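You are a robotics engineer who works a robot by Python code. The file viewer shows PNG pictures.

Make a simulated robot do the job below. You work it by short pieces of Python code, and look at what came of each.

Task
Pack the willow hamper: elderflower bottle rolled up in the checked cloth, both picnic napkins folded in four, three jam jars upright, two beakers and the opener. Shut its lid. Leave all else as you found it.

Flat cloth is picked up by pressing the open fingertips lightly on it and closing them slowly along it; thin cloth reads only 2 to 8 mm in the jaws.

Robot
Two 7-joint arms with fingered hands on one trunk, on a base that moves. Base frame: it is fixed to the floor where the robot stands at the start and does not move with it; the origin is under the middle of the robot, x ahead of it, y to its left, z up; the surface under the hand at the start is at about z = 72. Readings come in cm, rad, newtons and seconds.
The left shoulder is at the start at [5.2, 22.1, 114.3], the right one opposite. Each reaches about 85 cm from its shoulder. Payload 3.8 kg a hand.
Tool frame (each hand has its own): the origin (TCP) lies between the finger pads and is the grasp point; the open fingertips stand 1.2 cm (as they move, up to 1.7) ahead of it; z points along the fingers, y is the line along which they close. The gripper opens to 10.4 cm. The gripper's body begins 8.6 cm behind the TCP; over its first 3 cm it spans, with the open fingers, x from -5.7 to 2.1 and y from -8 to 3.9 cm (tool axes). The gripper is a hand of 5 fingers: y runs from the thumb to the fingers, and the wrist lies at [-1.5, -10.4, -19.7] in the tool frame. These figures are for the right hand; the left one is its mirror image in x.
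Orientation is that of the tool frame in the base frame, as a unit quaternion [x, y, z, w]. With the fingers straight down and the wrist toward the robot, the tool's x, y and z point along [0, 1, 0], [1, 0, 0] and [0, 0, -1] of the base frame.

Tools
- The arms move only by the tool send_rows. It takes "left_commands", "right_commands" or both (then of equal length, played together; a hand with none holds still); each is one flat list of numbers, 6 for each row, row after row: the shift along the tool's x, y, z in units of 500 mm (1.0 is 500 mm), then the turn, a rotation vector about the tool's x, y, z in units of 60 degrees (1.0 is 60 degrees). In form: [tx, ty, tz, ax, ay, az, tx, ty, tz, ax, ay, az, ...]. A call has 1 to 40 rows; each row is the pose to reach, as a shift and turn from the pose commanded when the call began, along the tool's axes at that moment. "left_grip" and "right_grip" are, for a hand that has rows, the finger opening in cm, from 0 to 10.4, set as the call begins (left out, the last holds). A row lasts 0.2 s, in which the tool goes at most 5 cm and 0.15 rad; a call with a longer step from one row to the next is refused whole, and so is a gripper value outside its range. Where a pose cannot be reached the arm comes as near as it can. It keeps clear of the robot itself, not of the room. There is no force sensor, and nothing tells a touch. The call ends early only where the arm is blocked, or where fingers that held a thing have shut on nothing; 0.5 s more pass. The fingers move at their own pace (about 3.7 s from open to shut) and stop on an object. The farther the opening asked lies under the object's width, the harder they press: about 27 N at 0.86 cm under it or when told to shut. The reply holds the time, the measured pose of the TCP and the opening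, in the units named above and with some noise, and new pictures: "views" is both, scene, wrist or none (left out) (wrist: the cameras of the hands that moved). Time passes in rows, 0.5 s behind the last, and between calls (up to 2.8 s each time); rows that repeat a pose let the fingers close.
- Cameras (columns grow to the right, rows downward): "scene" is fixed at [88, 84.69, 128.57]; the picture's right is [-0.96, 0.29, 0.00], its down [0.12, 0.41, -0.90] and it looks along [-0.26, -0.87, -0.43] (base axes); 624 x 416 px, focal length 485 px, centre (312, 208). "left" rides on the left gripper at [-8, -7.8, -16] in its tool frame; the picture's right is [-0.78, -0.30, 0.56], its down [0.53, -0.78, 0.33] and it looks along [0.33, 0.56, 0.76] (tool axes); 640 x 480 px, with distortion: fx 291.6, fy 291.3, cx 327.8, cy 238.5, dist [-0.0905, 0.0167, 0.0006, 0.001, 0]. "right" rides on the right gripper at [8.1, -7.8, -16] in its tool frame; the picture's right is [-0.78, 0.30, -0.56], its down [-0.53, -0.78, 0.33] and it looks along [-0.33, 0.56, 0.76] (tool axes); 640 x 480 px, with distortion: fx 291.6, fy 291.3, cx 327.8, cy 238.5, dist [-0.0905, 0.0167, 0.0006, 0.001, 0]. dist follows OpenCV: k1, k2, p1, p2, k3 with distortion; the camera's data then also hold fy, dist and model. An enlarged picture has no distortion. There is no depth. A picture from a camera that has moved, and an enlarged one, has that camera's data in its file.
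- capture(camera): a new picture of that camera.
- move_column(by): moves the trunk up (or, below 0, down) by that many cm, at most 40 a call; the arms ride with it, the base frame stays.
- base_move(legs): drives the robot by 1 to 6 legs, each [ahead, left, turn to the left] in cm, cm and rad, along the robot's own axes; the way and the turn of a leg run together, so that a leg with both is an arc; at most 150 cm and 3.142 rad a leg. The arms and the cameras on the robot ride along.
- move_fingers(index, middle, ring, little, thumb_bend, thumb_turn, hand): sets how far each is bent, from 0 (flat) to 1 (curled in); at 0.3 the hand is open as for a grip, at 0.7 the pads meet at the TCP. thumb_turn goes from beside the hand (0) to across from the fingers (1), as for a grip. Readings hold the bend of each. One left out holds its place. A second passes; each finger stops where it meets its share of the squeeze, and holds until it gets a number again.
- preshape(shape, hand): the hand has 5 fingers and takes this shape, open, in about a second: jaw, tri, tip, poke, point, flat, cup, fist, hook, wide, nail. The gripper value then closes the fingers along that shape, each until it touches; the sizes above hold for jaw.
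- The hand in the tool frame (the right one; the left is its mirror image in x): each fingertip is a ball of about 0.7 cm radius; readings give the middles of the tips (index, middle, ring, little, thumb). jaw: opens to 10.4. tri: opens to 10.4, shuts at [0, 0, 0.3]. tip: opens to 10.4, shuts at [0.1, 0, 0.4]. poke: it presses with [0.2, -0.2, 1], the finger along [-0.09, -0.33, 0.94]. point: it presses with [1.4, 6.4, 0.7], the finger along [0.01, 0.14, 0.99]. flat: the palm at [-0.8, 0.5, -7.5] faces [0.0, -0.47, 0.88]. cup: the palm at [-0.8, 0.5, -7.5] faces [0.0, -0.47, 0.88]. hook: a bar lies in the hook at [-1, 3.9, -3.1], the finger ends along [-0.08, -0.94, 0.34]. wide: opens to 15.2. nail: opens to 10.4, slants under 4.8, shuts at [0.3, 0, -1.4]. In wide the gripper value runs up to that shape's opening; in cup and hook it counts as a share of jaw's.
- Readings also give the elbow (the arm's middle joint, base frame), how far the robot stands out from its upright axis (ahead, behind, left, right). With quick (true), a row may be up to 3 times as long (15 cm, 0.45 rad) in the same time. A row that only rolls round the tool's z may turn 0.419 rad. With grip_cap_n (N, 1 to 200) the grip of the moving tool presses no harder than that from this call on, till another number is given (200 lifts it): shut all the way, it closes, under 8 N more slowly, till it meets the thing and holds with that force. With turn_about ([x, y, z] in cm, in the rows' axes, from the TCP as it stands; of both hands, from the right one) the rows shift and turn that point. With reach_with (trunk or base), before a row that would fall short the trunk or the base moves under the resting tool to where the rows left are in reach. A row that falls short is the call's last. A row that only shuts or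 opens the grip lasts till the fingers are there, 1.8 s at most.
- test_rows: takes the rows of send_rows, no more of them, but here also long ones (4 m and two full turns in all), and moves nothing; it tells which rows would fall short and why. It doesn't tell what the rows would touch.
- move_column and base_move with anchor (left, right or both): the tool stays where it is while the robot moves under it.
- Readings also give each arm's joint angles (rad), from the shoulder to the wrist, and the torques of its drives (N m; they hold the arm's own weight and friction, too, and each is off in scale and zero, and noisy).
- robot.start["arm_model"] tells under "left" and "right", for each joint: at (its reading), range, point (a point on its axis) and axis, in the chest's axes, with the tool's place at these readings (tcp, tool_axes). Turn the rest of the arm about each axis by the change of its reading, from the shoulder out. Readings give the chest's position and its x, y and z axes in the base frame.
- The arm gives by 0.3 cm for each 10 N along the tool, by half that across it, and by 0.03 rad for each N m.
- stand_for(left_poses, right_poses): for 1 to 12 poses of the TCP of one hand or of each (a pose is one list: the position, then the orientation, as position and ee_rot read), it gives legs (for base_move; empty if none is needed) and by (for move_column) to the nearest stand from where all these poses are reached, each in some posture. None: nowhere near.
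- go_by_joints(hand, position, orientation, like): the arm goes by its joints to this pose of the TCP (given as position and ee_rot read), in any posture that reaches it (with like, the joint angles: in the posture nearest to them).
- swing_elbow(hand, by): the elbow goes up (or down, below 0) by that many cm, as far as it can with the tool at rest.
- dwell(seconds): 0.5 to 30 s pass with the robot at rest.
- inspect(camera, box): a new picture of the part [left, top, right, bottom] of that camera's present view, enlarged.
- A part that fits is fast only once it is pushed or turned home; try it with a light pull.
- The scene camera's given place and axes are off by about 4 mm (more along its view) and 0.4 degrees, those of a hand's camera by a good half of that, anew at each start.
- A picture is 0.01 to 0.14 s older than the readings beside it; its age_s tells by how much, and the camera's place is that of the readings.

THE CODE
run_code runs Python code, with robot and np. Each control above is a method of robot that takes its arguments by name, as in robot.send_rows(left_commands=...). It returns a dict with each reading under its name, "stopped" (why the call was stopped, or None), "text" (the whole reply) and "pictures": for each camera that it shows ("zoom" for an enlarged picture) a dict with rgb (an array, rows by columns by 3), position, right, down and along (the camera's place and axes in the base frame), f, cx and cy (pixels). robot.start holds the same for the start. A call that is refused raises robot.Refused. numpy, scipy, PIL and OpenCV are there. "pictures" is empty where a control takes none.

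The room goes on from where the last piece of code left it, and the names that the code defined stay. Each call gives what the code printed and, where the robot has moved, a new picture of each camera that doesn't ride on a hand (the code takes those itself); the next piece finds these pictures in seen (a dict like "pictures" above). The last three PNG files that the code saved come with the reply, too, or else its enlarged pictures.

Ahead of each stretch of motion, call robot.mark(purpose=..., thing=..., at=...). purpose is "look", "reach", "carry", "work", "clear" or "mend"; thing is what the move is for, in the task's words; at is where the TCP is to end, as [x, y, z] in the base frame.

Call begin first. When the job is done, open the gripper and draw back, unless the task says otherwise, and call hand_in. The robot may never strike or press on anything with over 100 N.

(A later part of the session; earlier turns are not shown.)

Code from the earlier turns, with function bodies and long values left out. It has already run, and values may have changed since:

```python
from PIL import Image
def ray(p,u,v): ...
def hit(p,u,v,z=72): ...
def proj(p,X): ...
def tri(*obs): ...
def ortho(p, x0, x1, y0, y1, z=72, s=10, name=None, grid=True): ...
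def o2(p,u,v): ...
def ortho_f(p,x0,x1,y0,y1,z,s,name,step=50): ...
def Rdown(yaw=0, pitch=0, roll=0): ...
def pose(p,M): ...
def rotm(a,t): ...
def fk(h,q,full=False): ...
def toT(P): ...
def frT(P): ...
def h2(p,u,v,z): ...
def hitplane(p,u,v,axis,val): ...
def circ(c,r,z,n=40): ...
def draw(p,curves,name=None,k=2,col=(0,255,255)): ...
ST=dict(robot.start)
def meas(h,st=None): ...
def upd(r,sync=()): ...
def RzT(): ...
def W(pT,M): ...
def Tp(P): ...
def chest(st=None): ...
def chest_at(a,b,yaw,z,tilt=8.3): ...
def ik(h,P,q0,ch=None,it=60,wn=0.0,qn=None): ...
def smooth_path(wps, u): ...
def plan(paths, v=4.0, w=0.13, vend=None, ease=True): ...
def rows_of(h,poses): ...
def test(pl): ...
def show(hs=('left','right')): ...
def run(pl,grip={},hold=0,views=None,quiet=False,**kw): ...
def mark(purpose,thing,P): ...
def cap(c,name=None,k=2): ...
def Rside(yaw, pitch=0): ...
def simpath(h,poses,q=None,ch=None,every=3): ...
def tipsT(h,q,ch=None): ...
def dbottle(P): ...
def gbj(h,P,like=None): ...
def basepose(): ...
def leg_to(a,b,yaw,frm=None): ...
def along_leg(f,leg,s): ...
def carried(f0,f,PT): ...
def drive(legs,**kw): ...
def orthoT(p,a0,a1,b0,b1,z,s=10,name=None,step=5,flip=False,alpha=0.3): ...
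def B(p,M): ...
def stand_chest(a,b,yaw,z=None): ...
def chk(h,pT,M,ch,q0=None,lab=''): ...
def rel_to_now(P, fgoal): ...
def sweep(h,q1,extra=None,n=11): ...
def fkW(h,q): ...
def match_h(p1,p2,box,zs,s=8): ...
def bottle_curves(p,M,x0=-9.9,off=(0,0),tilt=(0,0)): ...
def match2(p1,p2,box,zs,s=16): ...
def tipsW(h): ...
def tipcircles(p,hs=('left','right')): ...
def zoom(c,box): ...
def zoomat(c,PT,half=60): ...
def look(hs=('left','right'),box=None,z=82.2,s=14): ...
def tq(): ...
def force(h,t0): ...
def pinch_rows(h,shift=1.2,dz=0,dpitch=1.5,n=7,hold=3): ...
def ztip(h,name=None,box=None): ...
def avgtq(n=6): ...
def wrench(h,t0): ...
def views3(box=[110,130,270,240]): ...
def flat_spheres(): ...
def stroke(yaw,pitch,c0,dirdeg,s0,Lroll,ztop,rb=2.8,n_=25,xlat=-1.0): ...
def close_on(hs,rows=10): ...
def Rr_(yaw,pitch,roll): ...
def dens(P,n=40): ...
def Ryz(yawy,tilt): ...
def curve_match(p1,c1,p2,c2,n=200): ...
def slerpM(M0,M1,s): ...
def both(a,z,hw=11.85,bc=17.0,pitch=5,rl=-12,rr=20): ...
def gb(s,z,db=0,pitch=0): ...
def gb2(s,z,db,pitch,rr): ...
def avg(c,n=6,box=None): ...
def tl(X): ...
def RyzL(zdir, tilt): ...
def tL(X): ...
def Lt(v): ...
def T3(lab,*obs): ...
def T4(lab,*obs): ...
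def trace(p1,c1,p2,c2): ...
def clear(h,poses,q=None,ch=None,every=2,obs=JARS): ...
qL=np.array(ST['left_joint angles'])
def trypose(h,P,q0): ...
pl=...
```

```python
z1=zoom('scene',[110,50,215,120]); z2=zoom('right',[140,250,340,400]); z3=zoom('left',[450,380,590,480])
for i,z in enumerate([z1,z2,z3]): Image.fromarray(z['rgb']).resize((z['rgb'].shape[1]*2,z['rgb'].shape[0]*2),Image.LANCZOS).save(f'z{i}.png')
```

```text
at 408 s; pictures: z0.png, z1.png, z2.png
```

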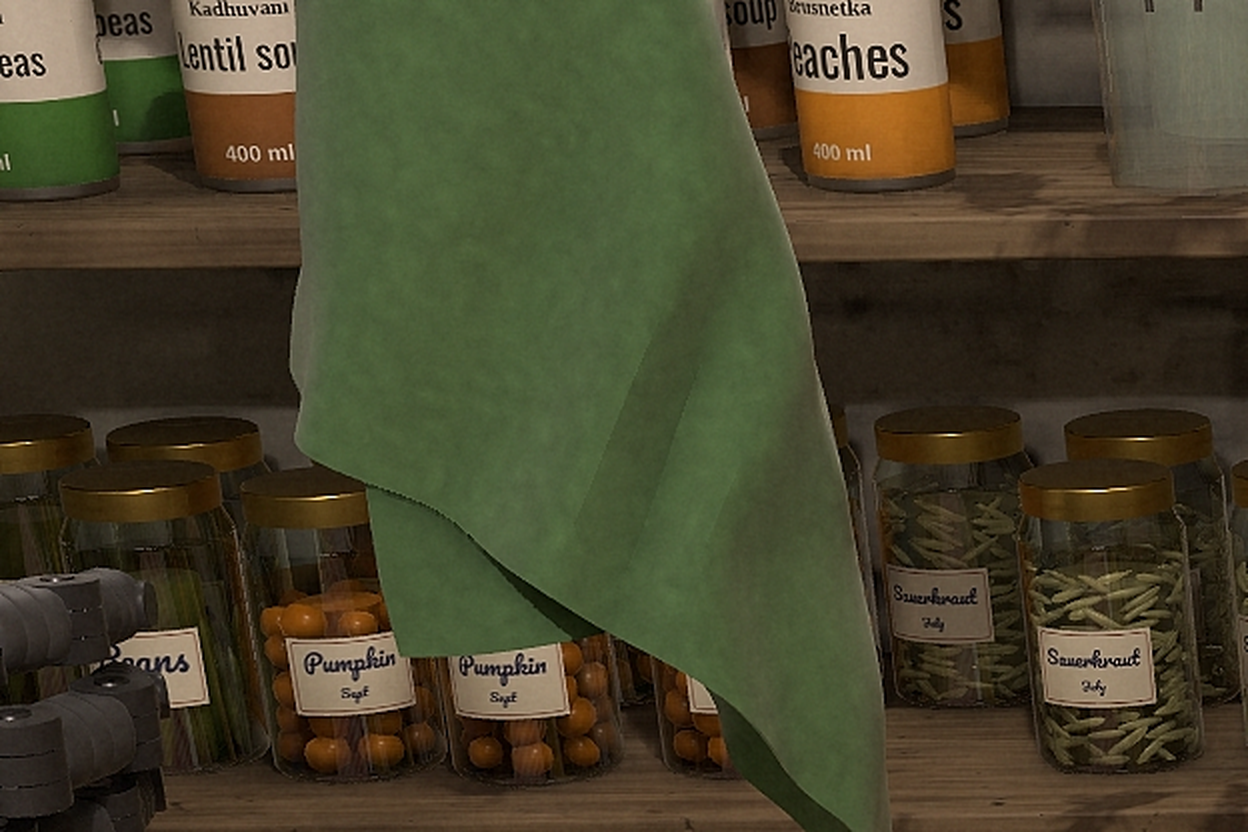

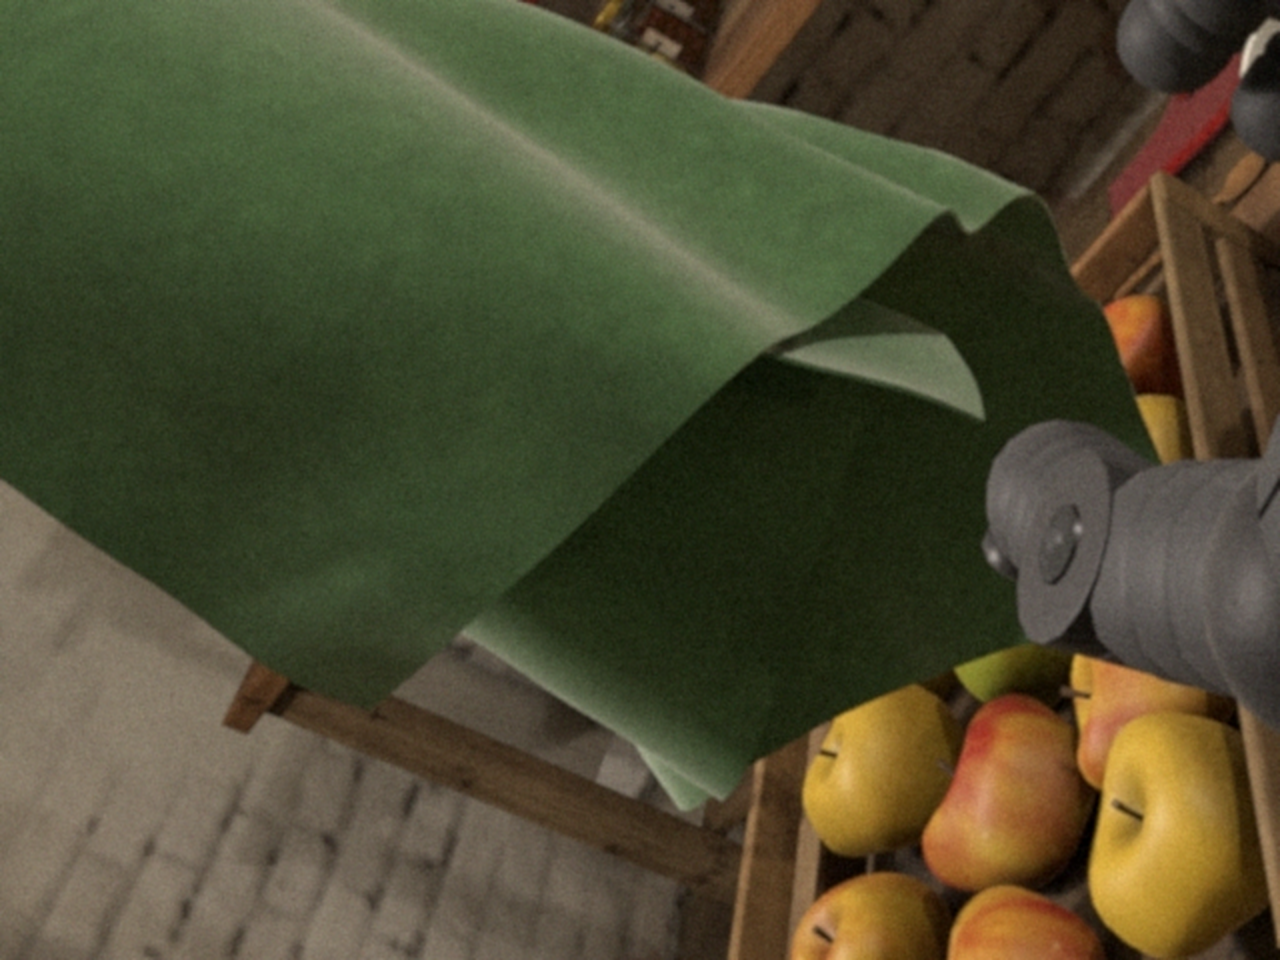

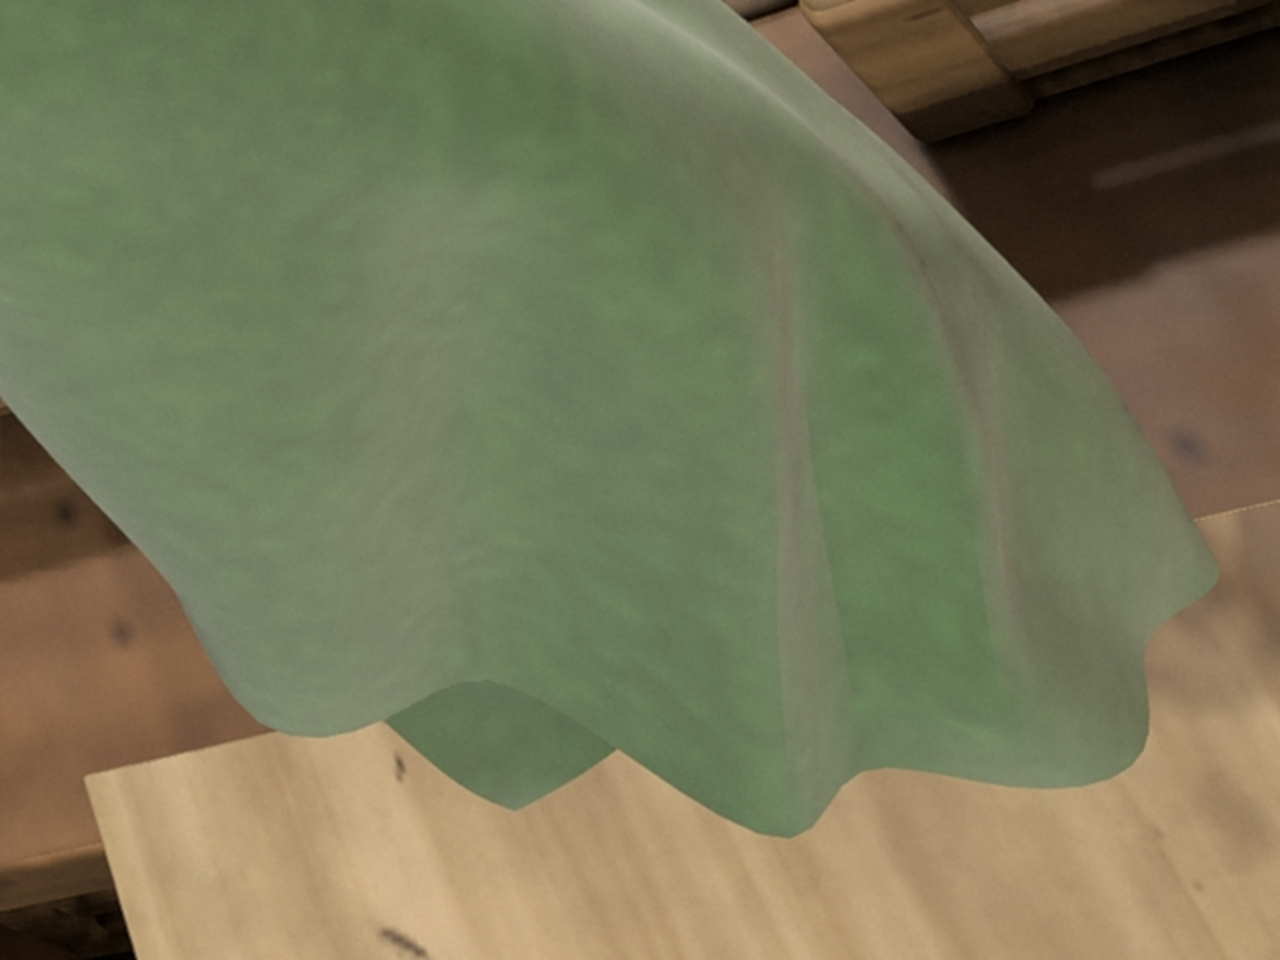

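```python
T4('Z s+r',o2(z1,400,657),o2(z2,985,420));T4('Z r+l',o2(z3,515,808),o2(z2,985,420));T4('Z all',o2(z1,400,657),o2(z3,515,808),o2(z2,985,420))
print('tab bottom edge');trace(z2,[(985,420),(975,380),(945,335),(900,312),(865,298)],z1,[(400,657),(450,656),(520,648),(600,632),(650,620)])
print('tab side edge');trace(z2,[(985,420),(900,388),(775,355)],z1,[(400,657),(385,570),(367,487),(360,440)])
print('flap lower edge');trace(z2,[(372,712),(430,660),(500,595),(580,525),(680,425),(770,345),(830,315),(890,265),(945,212),(970,232),(1030,195)],z1,[(290,365),(300,410),(295,440),(315,462),(370,485),(440,515),(500,565),(570,612),(610,633),(690,672),(720,698),(760,740),(850,828)])
T4('Y',o2(z1,290,365),o2(z2,372,712))
```

```text
Z s+r [ 57.    5.5 101.9] [0.04, 0.04]
Z r+l [ 56.9   5.  101.9] [0.37, 0.37]
Z all [ 57.    5.1 101.8] [0.17, 0.39, 0.37]
tab bottom edge
(985, 420) [ 56.7   5.4 101.8] 0.0 b range 5.5 5.0
(975, 380) [ 55.5   5.1 101.8] 0.0 b range 5.4 4.9
(945, 335) [ 53.7   4.5 102. ] 0.0 b range 4.7 4.3
(900, 312) [ 52.5   3.8 102.2] 0.14 b range 4.0 3.8
(865, 298) [ 52.4   3.7 102.5] 0.46 b range 3.9 3.7
tab side edge
(985, 420) [ 57.    5.5 101.9] 0.0 b range 5.5 5.5
(900, 388) [ 57.1   5.4 103.3] 0.0 b range 5.4 5.4
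(775, 355) [ 57.3   5.  105.2] 0.0 b range 5.0 5.0
flap lower edge
(372, 712) [ 59.9  -0.6 106.8] 0.47 b range -0.6 -0.6
(430, 660) [ 59.7   0.2 106.8] 0.27 b range 0.2 0.2
(500, 595) [ 59.4   1.3 106.8] 0.03 b range 1.3 1.3
(580, 525) [ 59.    2.6 106.4] 0.0 b range 2.6 2.5
(680, 425) [ 58.6   4.3 106.1] 0.01 b range 4.3 4.3
(770, 345) [ 57.8   5.5 105.5] 0.0 b range 5.7 5.2
(830, 315) [ 55.9   5.2 104.5] 0.0 b range 5.4 5.1
(890, 265) [ 55.    5.9 103.9] 0.0 b range 6.0 5.8
(945, 212) [ 54.    6.6 103.4] 0.0 b range 6.7 6.5
(970, 232) [ 53.1   6.  102.5] 0.0 b range 6.2 5.8
(1030, 195) [ 51.    6.2 101.3] 0.0 b range 6.3 6.1
Y [ 59.9  -0.6 106.8] [0.47, 0.47]
at 408 s; pictures: none, as the robot has not moved
```

```python
pl=plan({'right':[W([60.8,7.8,102.8],Ryz(125,3)),W([57.9,5.85,102.55],Ryz(120,5))]},v=2.0,w=0.1)
test(pl); q2=clear('right',pl['right'],every=3)
mark('reach','picnic napkin (second corner)',frT([57.9,5.85,102.55]))
run(pl,grip={'right':2.3},hold=2)
z1=zoom('scene',[110,65,200,125]); z2=zoom('right',[240,220,400,340])
draw(z1,tipcircles(z1,['right']),'z0.png');draw(z2,tipcircles(z2,['right']),'z1.png');print(np.array([toT(x) for x in tipsW('right')]).round(2))
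```

```text
6 rows: every row is in reach
0 [ 0.63  0.04 -1.19  1.95  2.17  1.44 -0.48] e0.0 elb [82.9 49.1 89.4] wr [ 82.9  18.8 102.2] cam [ 78.5  17.8 111.8] quince 16.8 red 26.3 blue 25.9
3 [ 0.69 -0.26 -1.2   1.49  1.95  1.6  -0.29] e0.0 elb [84.2 40.6 91.8] wr [82.2  8.8 99.9] cam [ 78.1   9.4 109.7] quince 17.7 red 27.7 blue 29.4
5 [ 0.74 -0.33 -1.17  1.33  1.94  1.6  -0.22] e0.0 elb [83.9 38.7 93.2] wr [80.   6.6 99.3] cam [ 76.2   7.4 109.2] quince 17.6 red 27.7 blue 30.0
right T [ 57.84   5.99 102.55] err [-0.06  0.14 -0.  ] 0.004 grip 2.24 bend [0.62, 0.61, 0.61, 0.61, 0.62, 1.0] q [ 0.92 -0.27 -1.33  1.34  2.18  1.74 -0.14] elb [79.88 39.43 95.8 ]
[[ 56.63   7.39 103.21]
 [ 56.39   7.3  101.47]
 [ 56.63   7.51  99.87]
 [ 57.43   8.39  98.28]
 [ 58.55   4.14 102.59]]
at 411 s; pictures: scene, z0.png, z1.png
```

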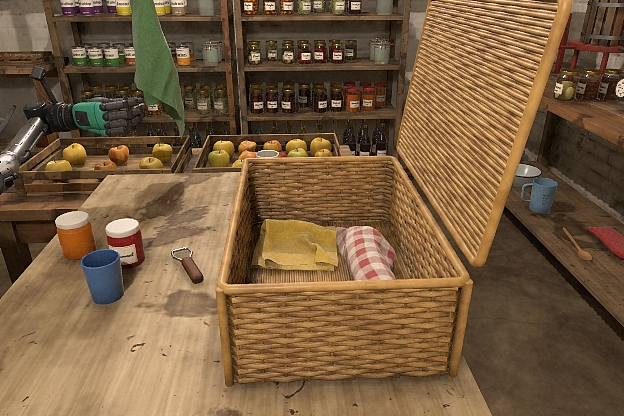

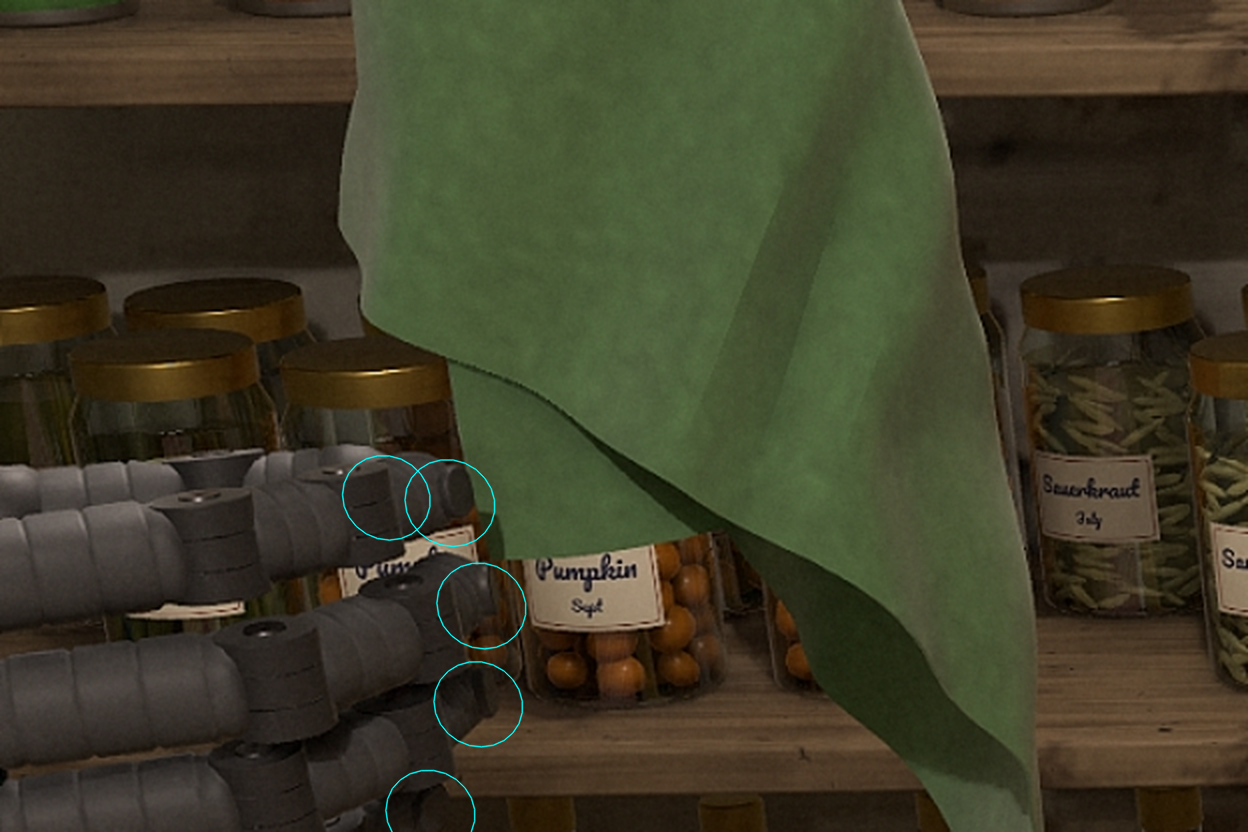

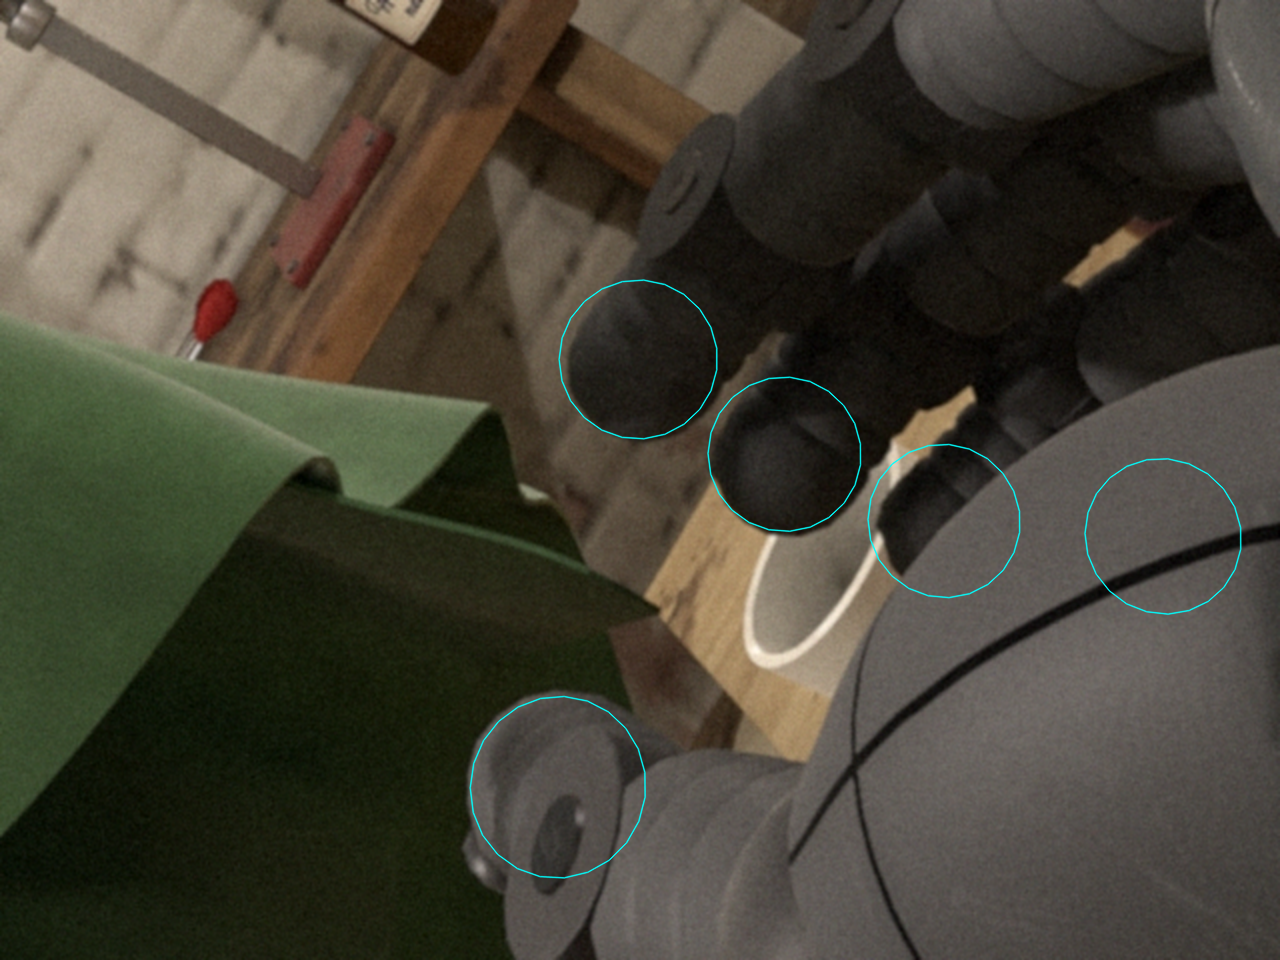

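```python
X,e_=tri(o2(z1,505+18,558+6),o2(z2,660,608));p0,M0=meas('right');print(toT(X).round(2),e_,(M0.T@(X-p0)).round(2))
for uv in [(660,608),(610,628),(520,650)]: trace(z2,[uv],z1,[(523,564),(600,558),(680,546),(740,535)])
for uv in [(585,570),(480,530),(340,495)]: trace(z2,[uv],z1,[(523,564),(490,480),(468,371),(455,300)])
print(ST['right_fingertips'])
```

```text
[ 56.1   5.5 101.7] [0.03, 0.03] [-1.    0.45  1.67]
(660, 608) [ 56.1   5.5 101.7] 0.03 b range 5.5 5.4
(610, 628) [ 55.3   5.  101.7] 0.0 b range 5.1 5.0
(520, 650) [ 53.4   4.2 101.7] 0.0 b range 4.2 4.1
(585, 570) [ 56.3   5.5 102.5] 0.0 b range 5.5 5.5
(480, 530) [ 56.5   5.4 103.6] 0.0 b range 5.4 5.4
(340, 495) [ 56.6   5.1 104.9] 0.0 b range 5.1 5.1
[[0.63, 1.81, 0.4], [-1.12, 1.86, 0.5], [-2.69, 1.92, 0.06], [-4.18, 2.28, -1.21], [0.01, -1.96, 0.31]]
at 411 s; pictures: none, as the robot has not moved
```

```python
mark('reach','picnic napkin (second corner)',frT([55.6,4.95,102.57]))
run(plan({'right':[W([55.6,4.95,102.57],Ryz(120,5))]},v=1.0),hold=1)
z1=zoom('scene',[110,65,200,125]); z2=zoom('right',[240,220,400,340])
draw(z1,tipcircles(z1,['right']),'z0.png');draw(z2,tipcircles(z2,['right']),'z1.png')
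```

```text
right T [ 55.51   5.06 102.53] err [-0.09  0.11 -0.04] 0.004 grip 2.24 bend [0.62, 0.61, 0.61, 0.61, 0.62, 1.0] q [ 1.04 -0.28 -1.4   1.24  2.33  1.74 -0.05] elb [77.97 38.79 98.31]
at 413 s; pictures: scene, z0.png, z1.png
```

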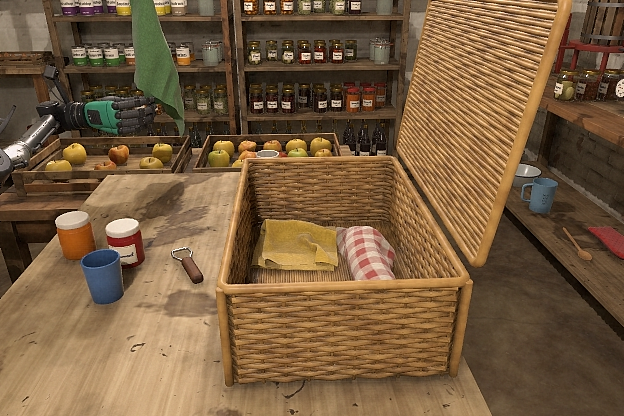

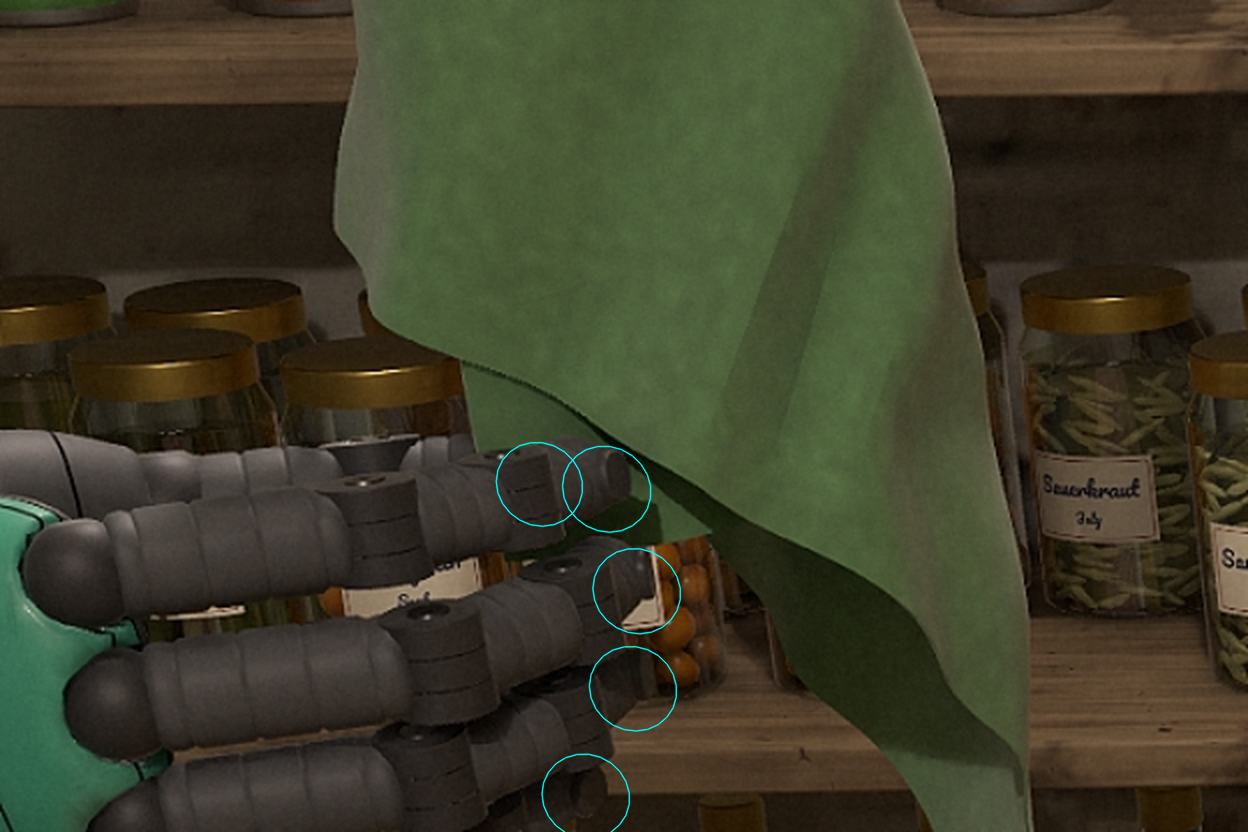

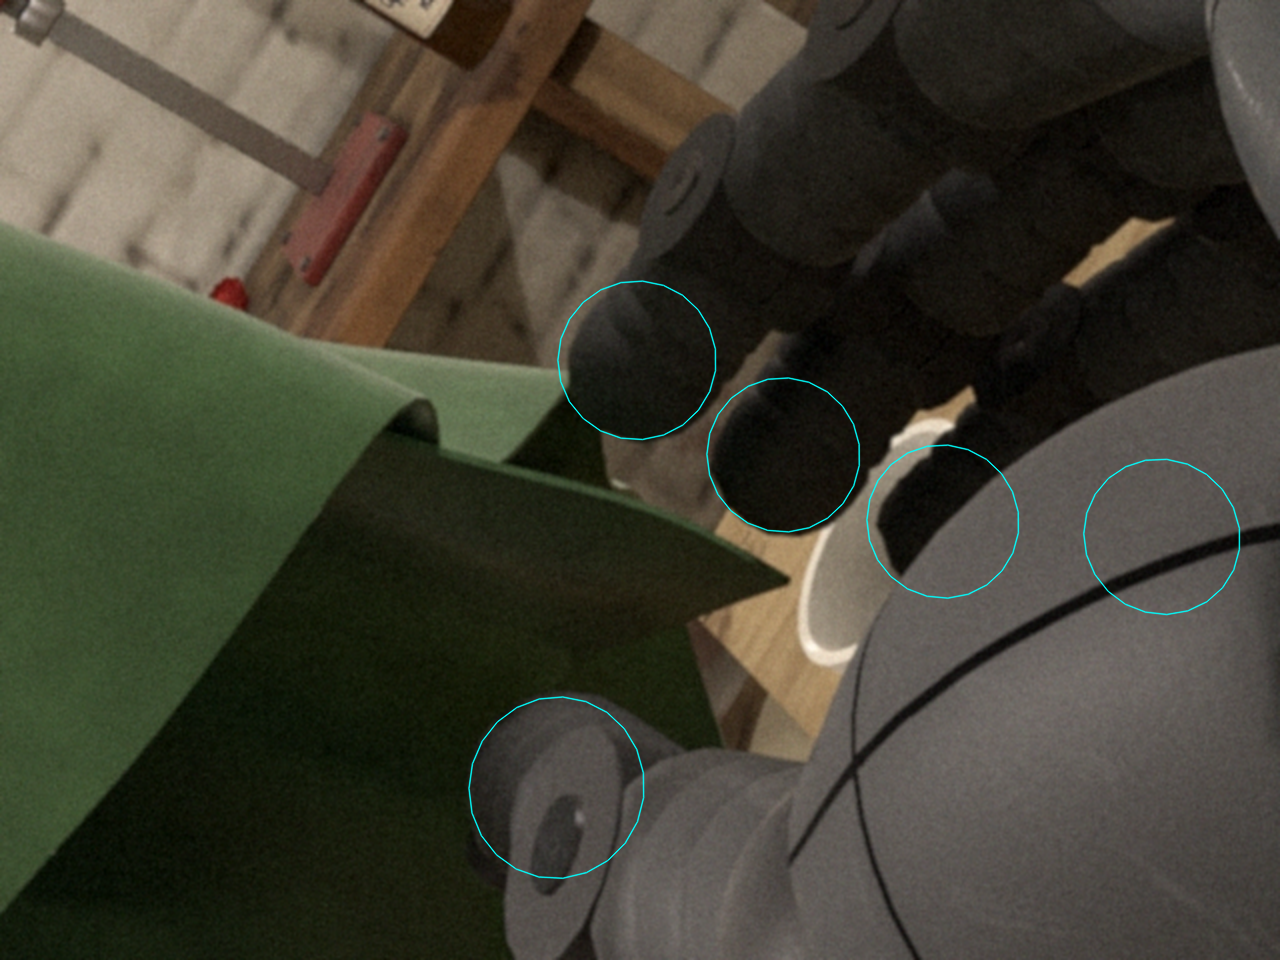

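```python
P=W([55.4,4.85,102.62],Ryz(120,5))
run({'right':[P]*8},grip={'right':0})
t=np.array(ST['right_fingertips']);print(t)
z1=zoom('scene',[110,65,200,125]); z2=zoom('right',[240,220,400,340])
draw(z1,[],'z0.png');draw(z2,[],'z1.png')
```

```text
right T [ 55.35   4.87 102.63] err [-0.05  0.02  0.01] 0.005 grip 0.0 bend [0.69, 0.71, 0.72, 0.72, 0.7, 1.0] q [ 1.07 -0.28 -1.41  1.23  2.36  1.75 -0.04] elb [77.61 38.6  98.69]
[[ 0.7   0.4   0.5 ]
 [-1.34  0.2   0.47]
 [-2.88 -0.05 -0.05]
 [-4.24  0.08 -1.24]
 [-0.23 -0.37  0.39]]
at 417 s; pictures: scene, z0.png, z1.png
```

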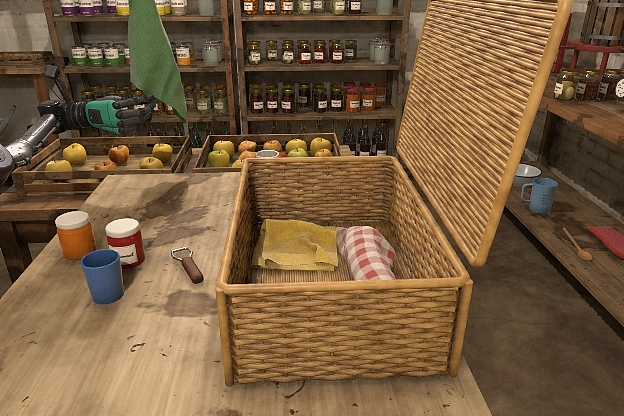

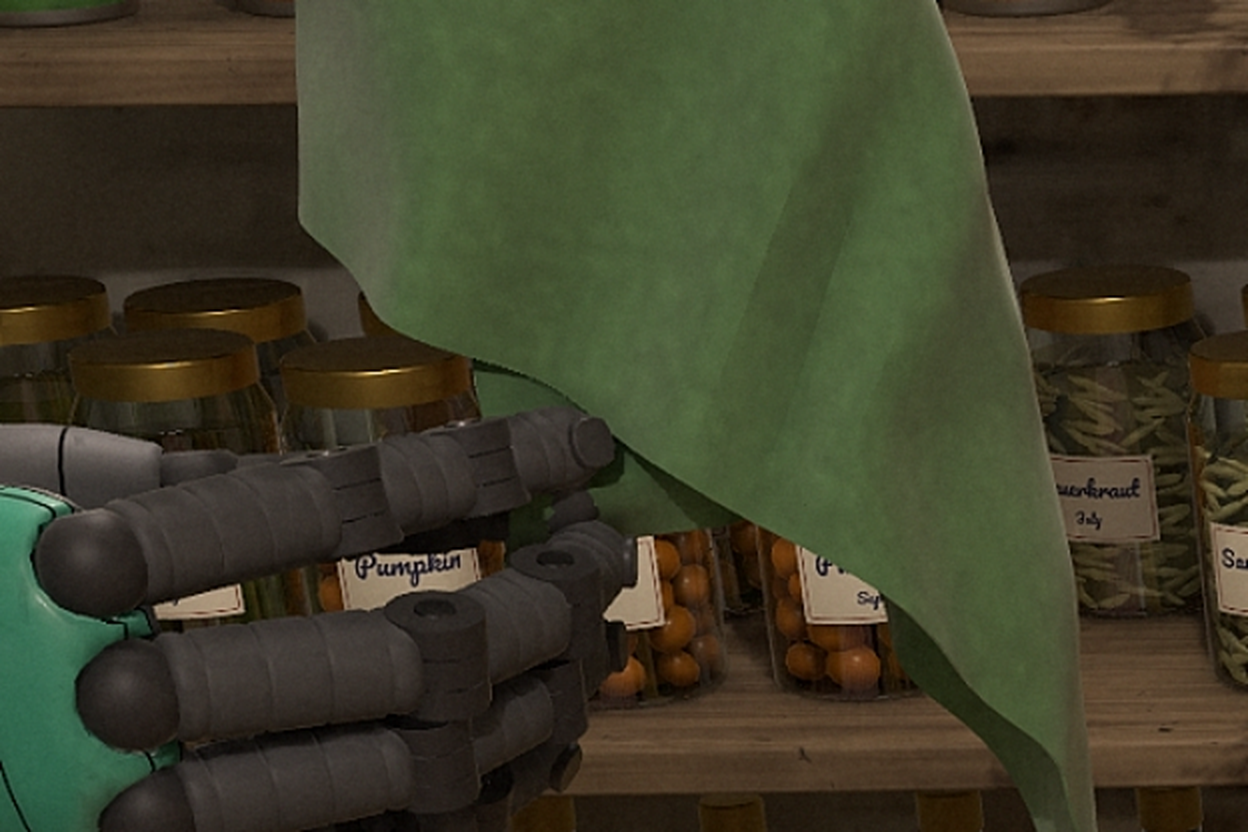

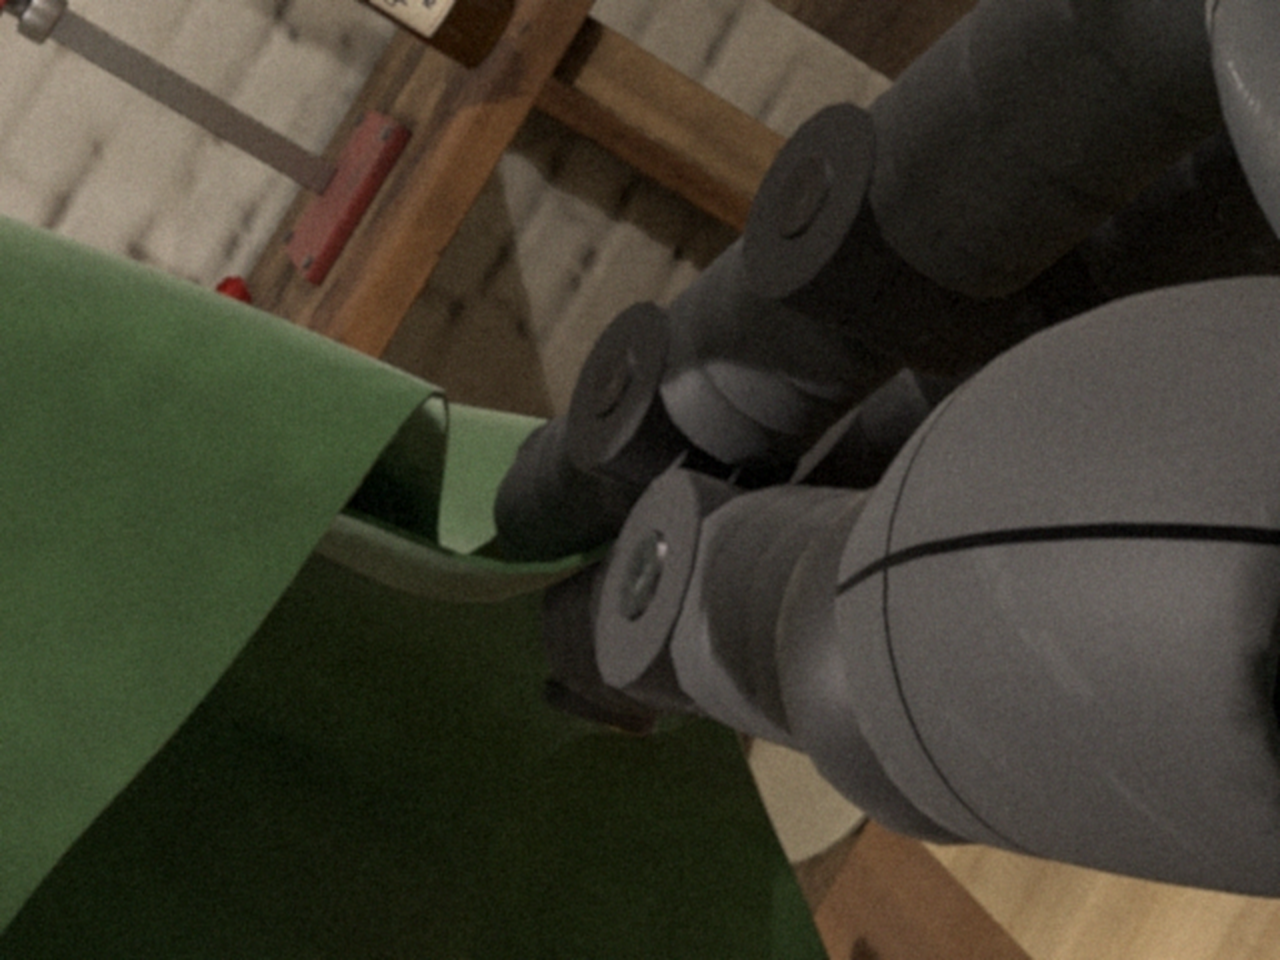

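```python
Lp=[W([55.4,0.8,130.7],Rdown(268,25,4)),W([55.2,1.8,130.2],Rdown(266,25,4)),W([55,2.5,129.5],Rdown(264,24,4))]
Rp=[W([57.3,1.8,102.4],Ryz(128,3)),W([60.3,-1.2,102.6],Ryz(137,0)),W([65,-2.2,103.5],Ryz(146,-4))]
pl=plan({'left':Lp,'right':Rp},v=2.0,w=0.1)
test(pl);simpath('left',pl['left']);clear('right',pl['right'],every=2)
print([round(float(np.linalg.norm(a[0]-b[0])),1) for a,b in zip(pl['left'],pl['right'])],ST['stands out'])
```

```text
8 rows: every row is in reach
0 [ 2.6  -0.01 -2.38  0.83  1.57 -2.01  1.52] 0.0 0.00 elb [ 86.09   8.52 135.91] wr [ 55.73  17.96 144.47]
3 [ 2.62  0.   -2.35  0.9   1.58 -1.99  1.55] 0.0 0.00 elb [ 86.59   8.43 136.37] wr [ 56.42  19.25 143.91]
6 [ 2.63  0.02 -2.33  0.95  1.59 -1.96  1.57] 0.0 0.00 elb [ 86.9    8.15 136.61] wr [ 56.92  19.96 143.36]
7 [ 2.63  0.02 -2.33  0.96  1.59 -1.96  1.57] 0.0 0.00 elb [ 86.93   8.09 136.63] wr [ 56.96  19.98 143.33]
0 [ 1.07 -0.28 -1.42  1.23  2.37  1.73 -0.04] e0.0 elb [77.7 38.5 98.7] wr [77.8  5.5 99.4] cam [ 73.9   6.3 109.3] quince 14.6 red 23.3 blue 26.2
2 [ 1.07 -0.28 -1.43  1.28  2.41  1.64 -0.08] e0.0 elb [77.8 38.5 98.6] wr [ 79.6   5.7 100.1] cam [ 75.3   5.6 109.8] quince 14.6 red 23.3 blue 26.2
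4 [ 1.07 -0.27 -1.45  1.38  2.47  1.57 -0.15] e0.0 elb [77.6 38.9 98.5] wr [ 81.7   6.3 101.3] cam [ 77.2   5.2 110.9] quince 14.4 red 23.1 blue 25.8
6 [ 1.06 -0.23 -1.45  1.53  2.53  1.56 -0.24] e0.0 elb [77.2 39.8 98.1] wr [ 84.3   8.  103.1] cam [ 79.6   6.  112.4] quince 13.9 red 22.5 blue 25.0
7 [ 1.06 -0.23 -1.46  1.55  2.55  1.56 -0.26] e0.0 elb [77.2 40.  98. ] wr [ 84.7   8.4 103.4] cam [ 80.1   6.2 112.7] quince 13.8 red 22.4 blue 24.8
[28.7, 28.5, 28.3, 28.2, 28.2, 28.2, 28.2, 28.3] [60.0, 38.0, 34.0, 34.0]
at 417 s; pictures: scene
```

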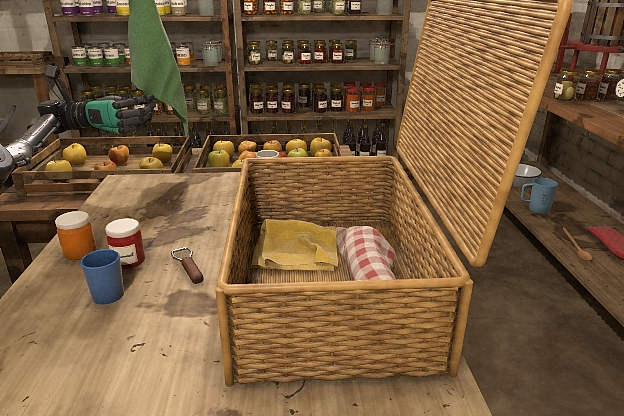

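```python
Rp=[W([57.3,1.8,102.8],Ryz(128,3)),W([60.3,-1.2,103.1],Ryz(137,0)),W([65,-2.2,104.1],Ryz(146,-4))]
pl=plan({'left':Lp,'right':Rp},v=1.8,w=0.1)
mark('work','picnic napkin (spread its edge)',frT([65,-2.2,104.1]))
run(pl)
p=cap('scene','s.png'); pr=cap('right','r.png'); pL=cap('left','l.png')
```

```text
left T [ 54.94   2.45 129.43] err [-0.06 -0.05 -0.07] 0.009 grip 0.0 bend [0.69, 0.7, 0.72, 0.72, 0.72, 1.0] q [ 2.61  0.03 -2.28  0.95  1.54 -1.99  1.56] elb [ 86.53   7.71 136.19]
right T [ 65.    -2.14 104.15] err [0.   0.06 0.05] 0.005 grip 0.0 bend [0.69, 0.71, 0.72, 0.72, 0.7, 1.0] q [ 1.07 -0.22 -1.45  1.57  2.56  1.57 -0.27] elb [76.9 40.  98.3]
at 424 s; pictures: scene, s.png, r.png, l.png
```

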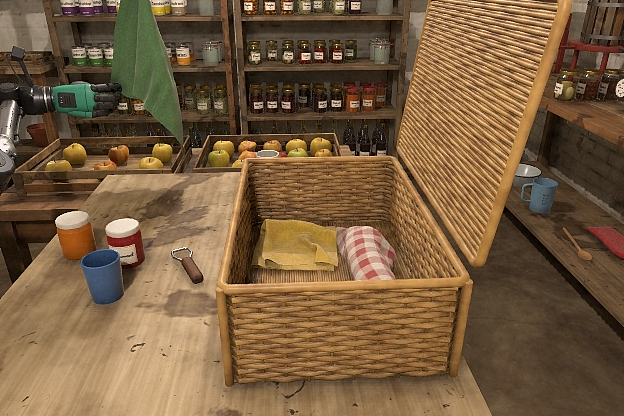

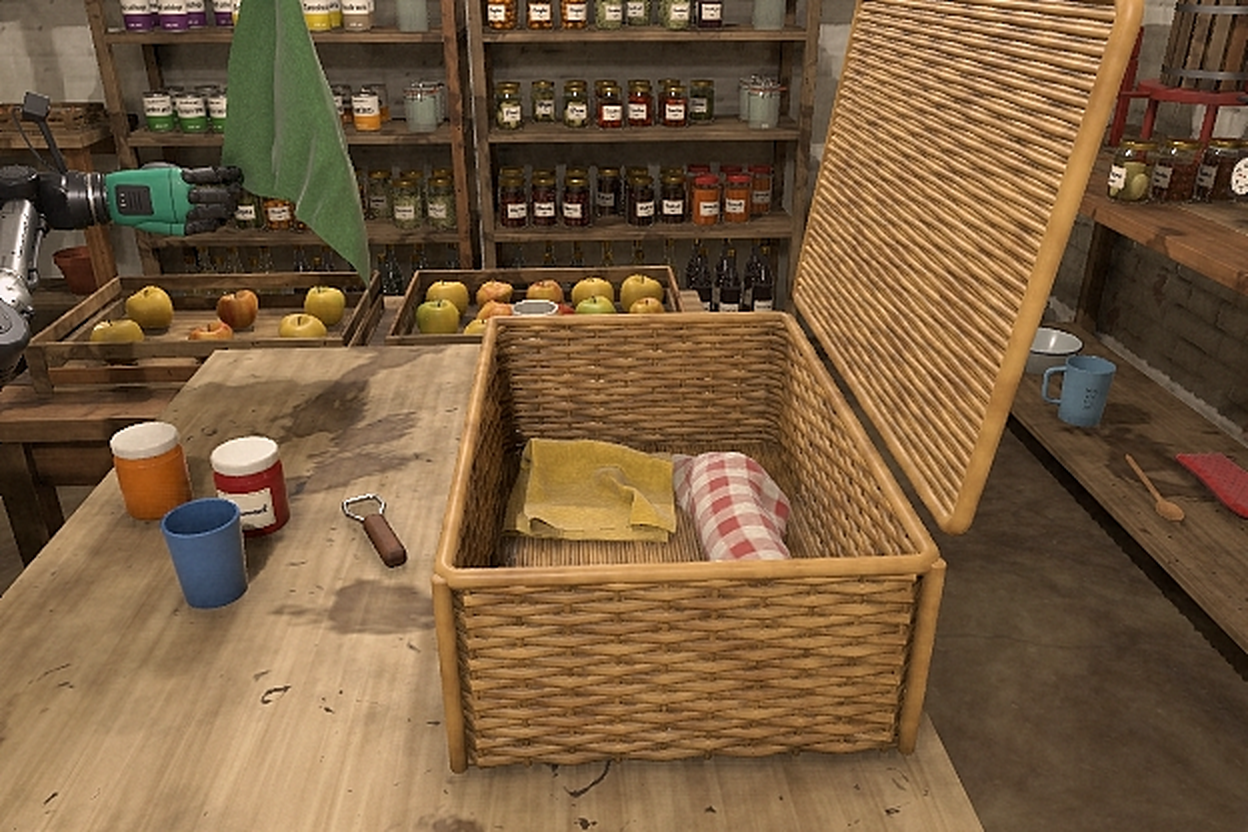

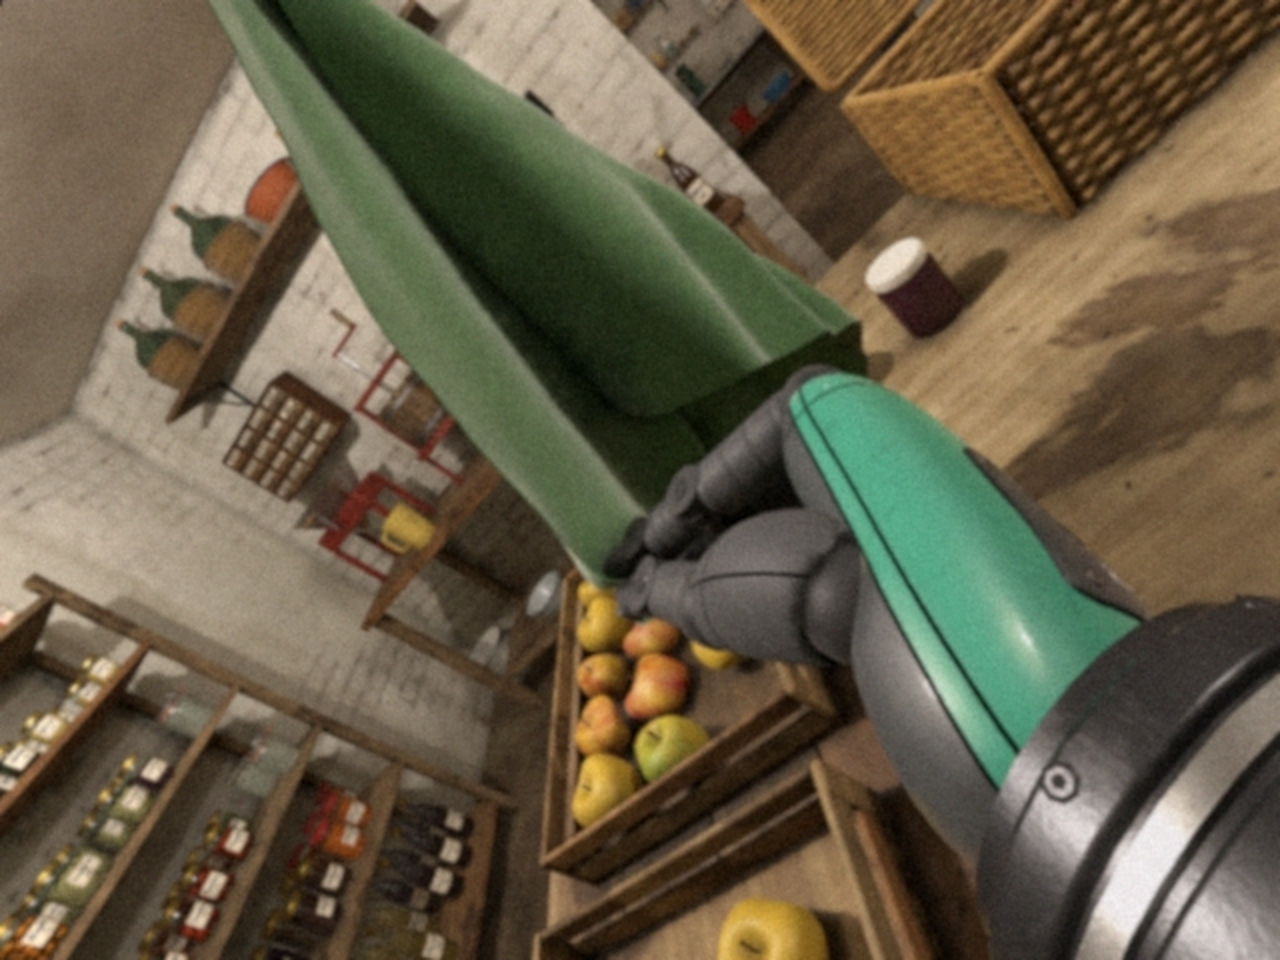

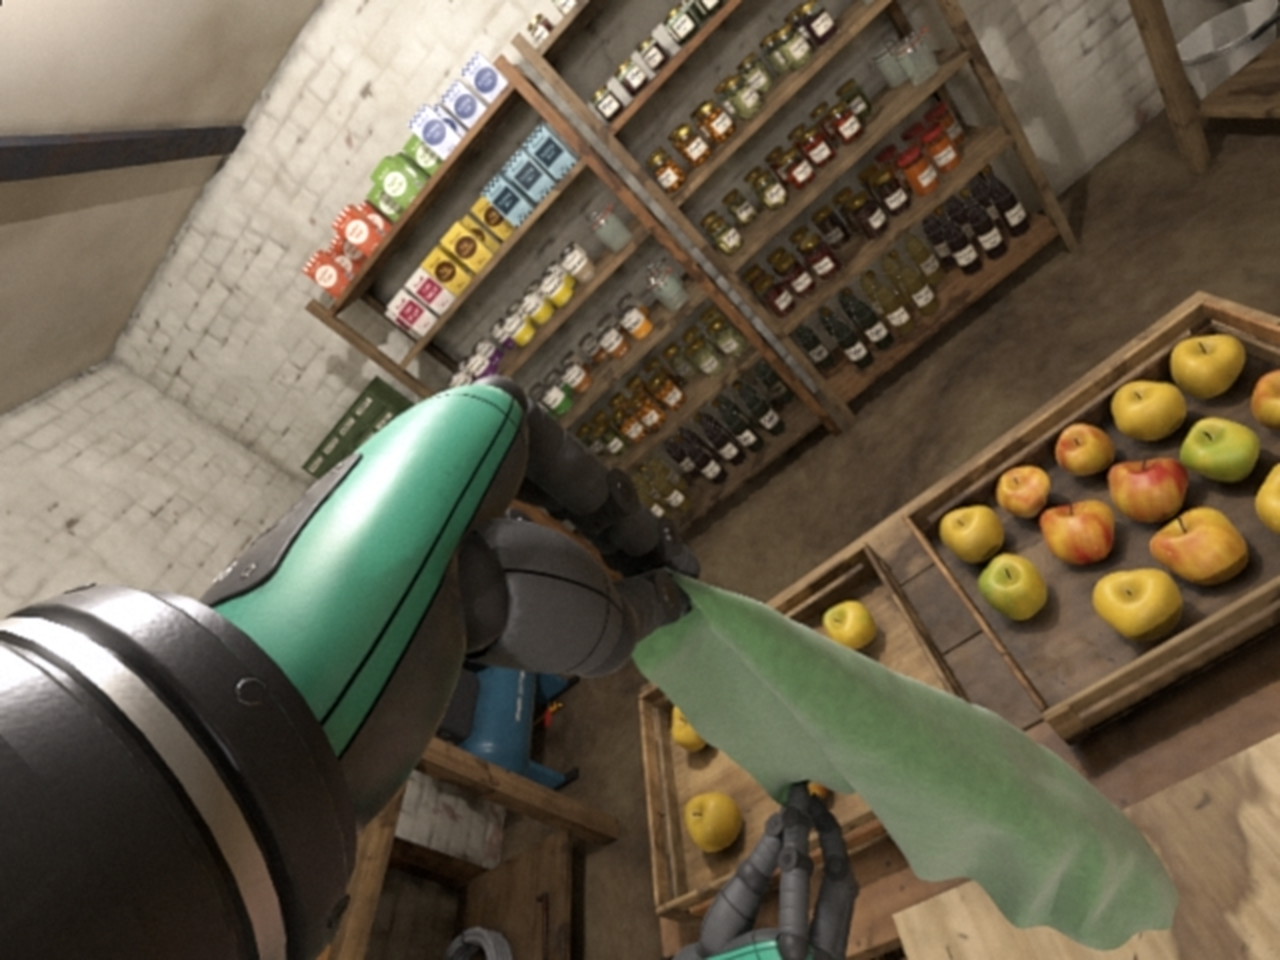

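```python
z1=zoom('scene',[80,0,230,100]); z2=zoom('right',[200,130,440,310]); z3=zoom('left',[290,260,510,425])
for i,z in enumerate([z1,z2,z3]): draw(z,[],f'z{i}.png')
```

```text
at 429 s; pictures: z0.png, z1.png, z2.png
```

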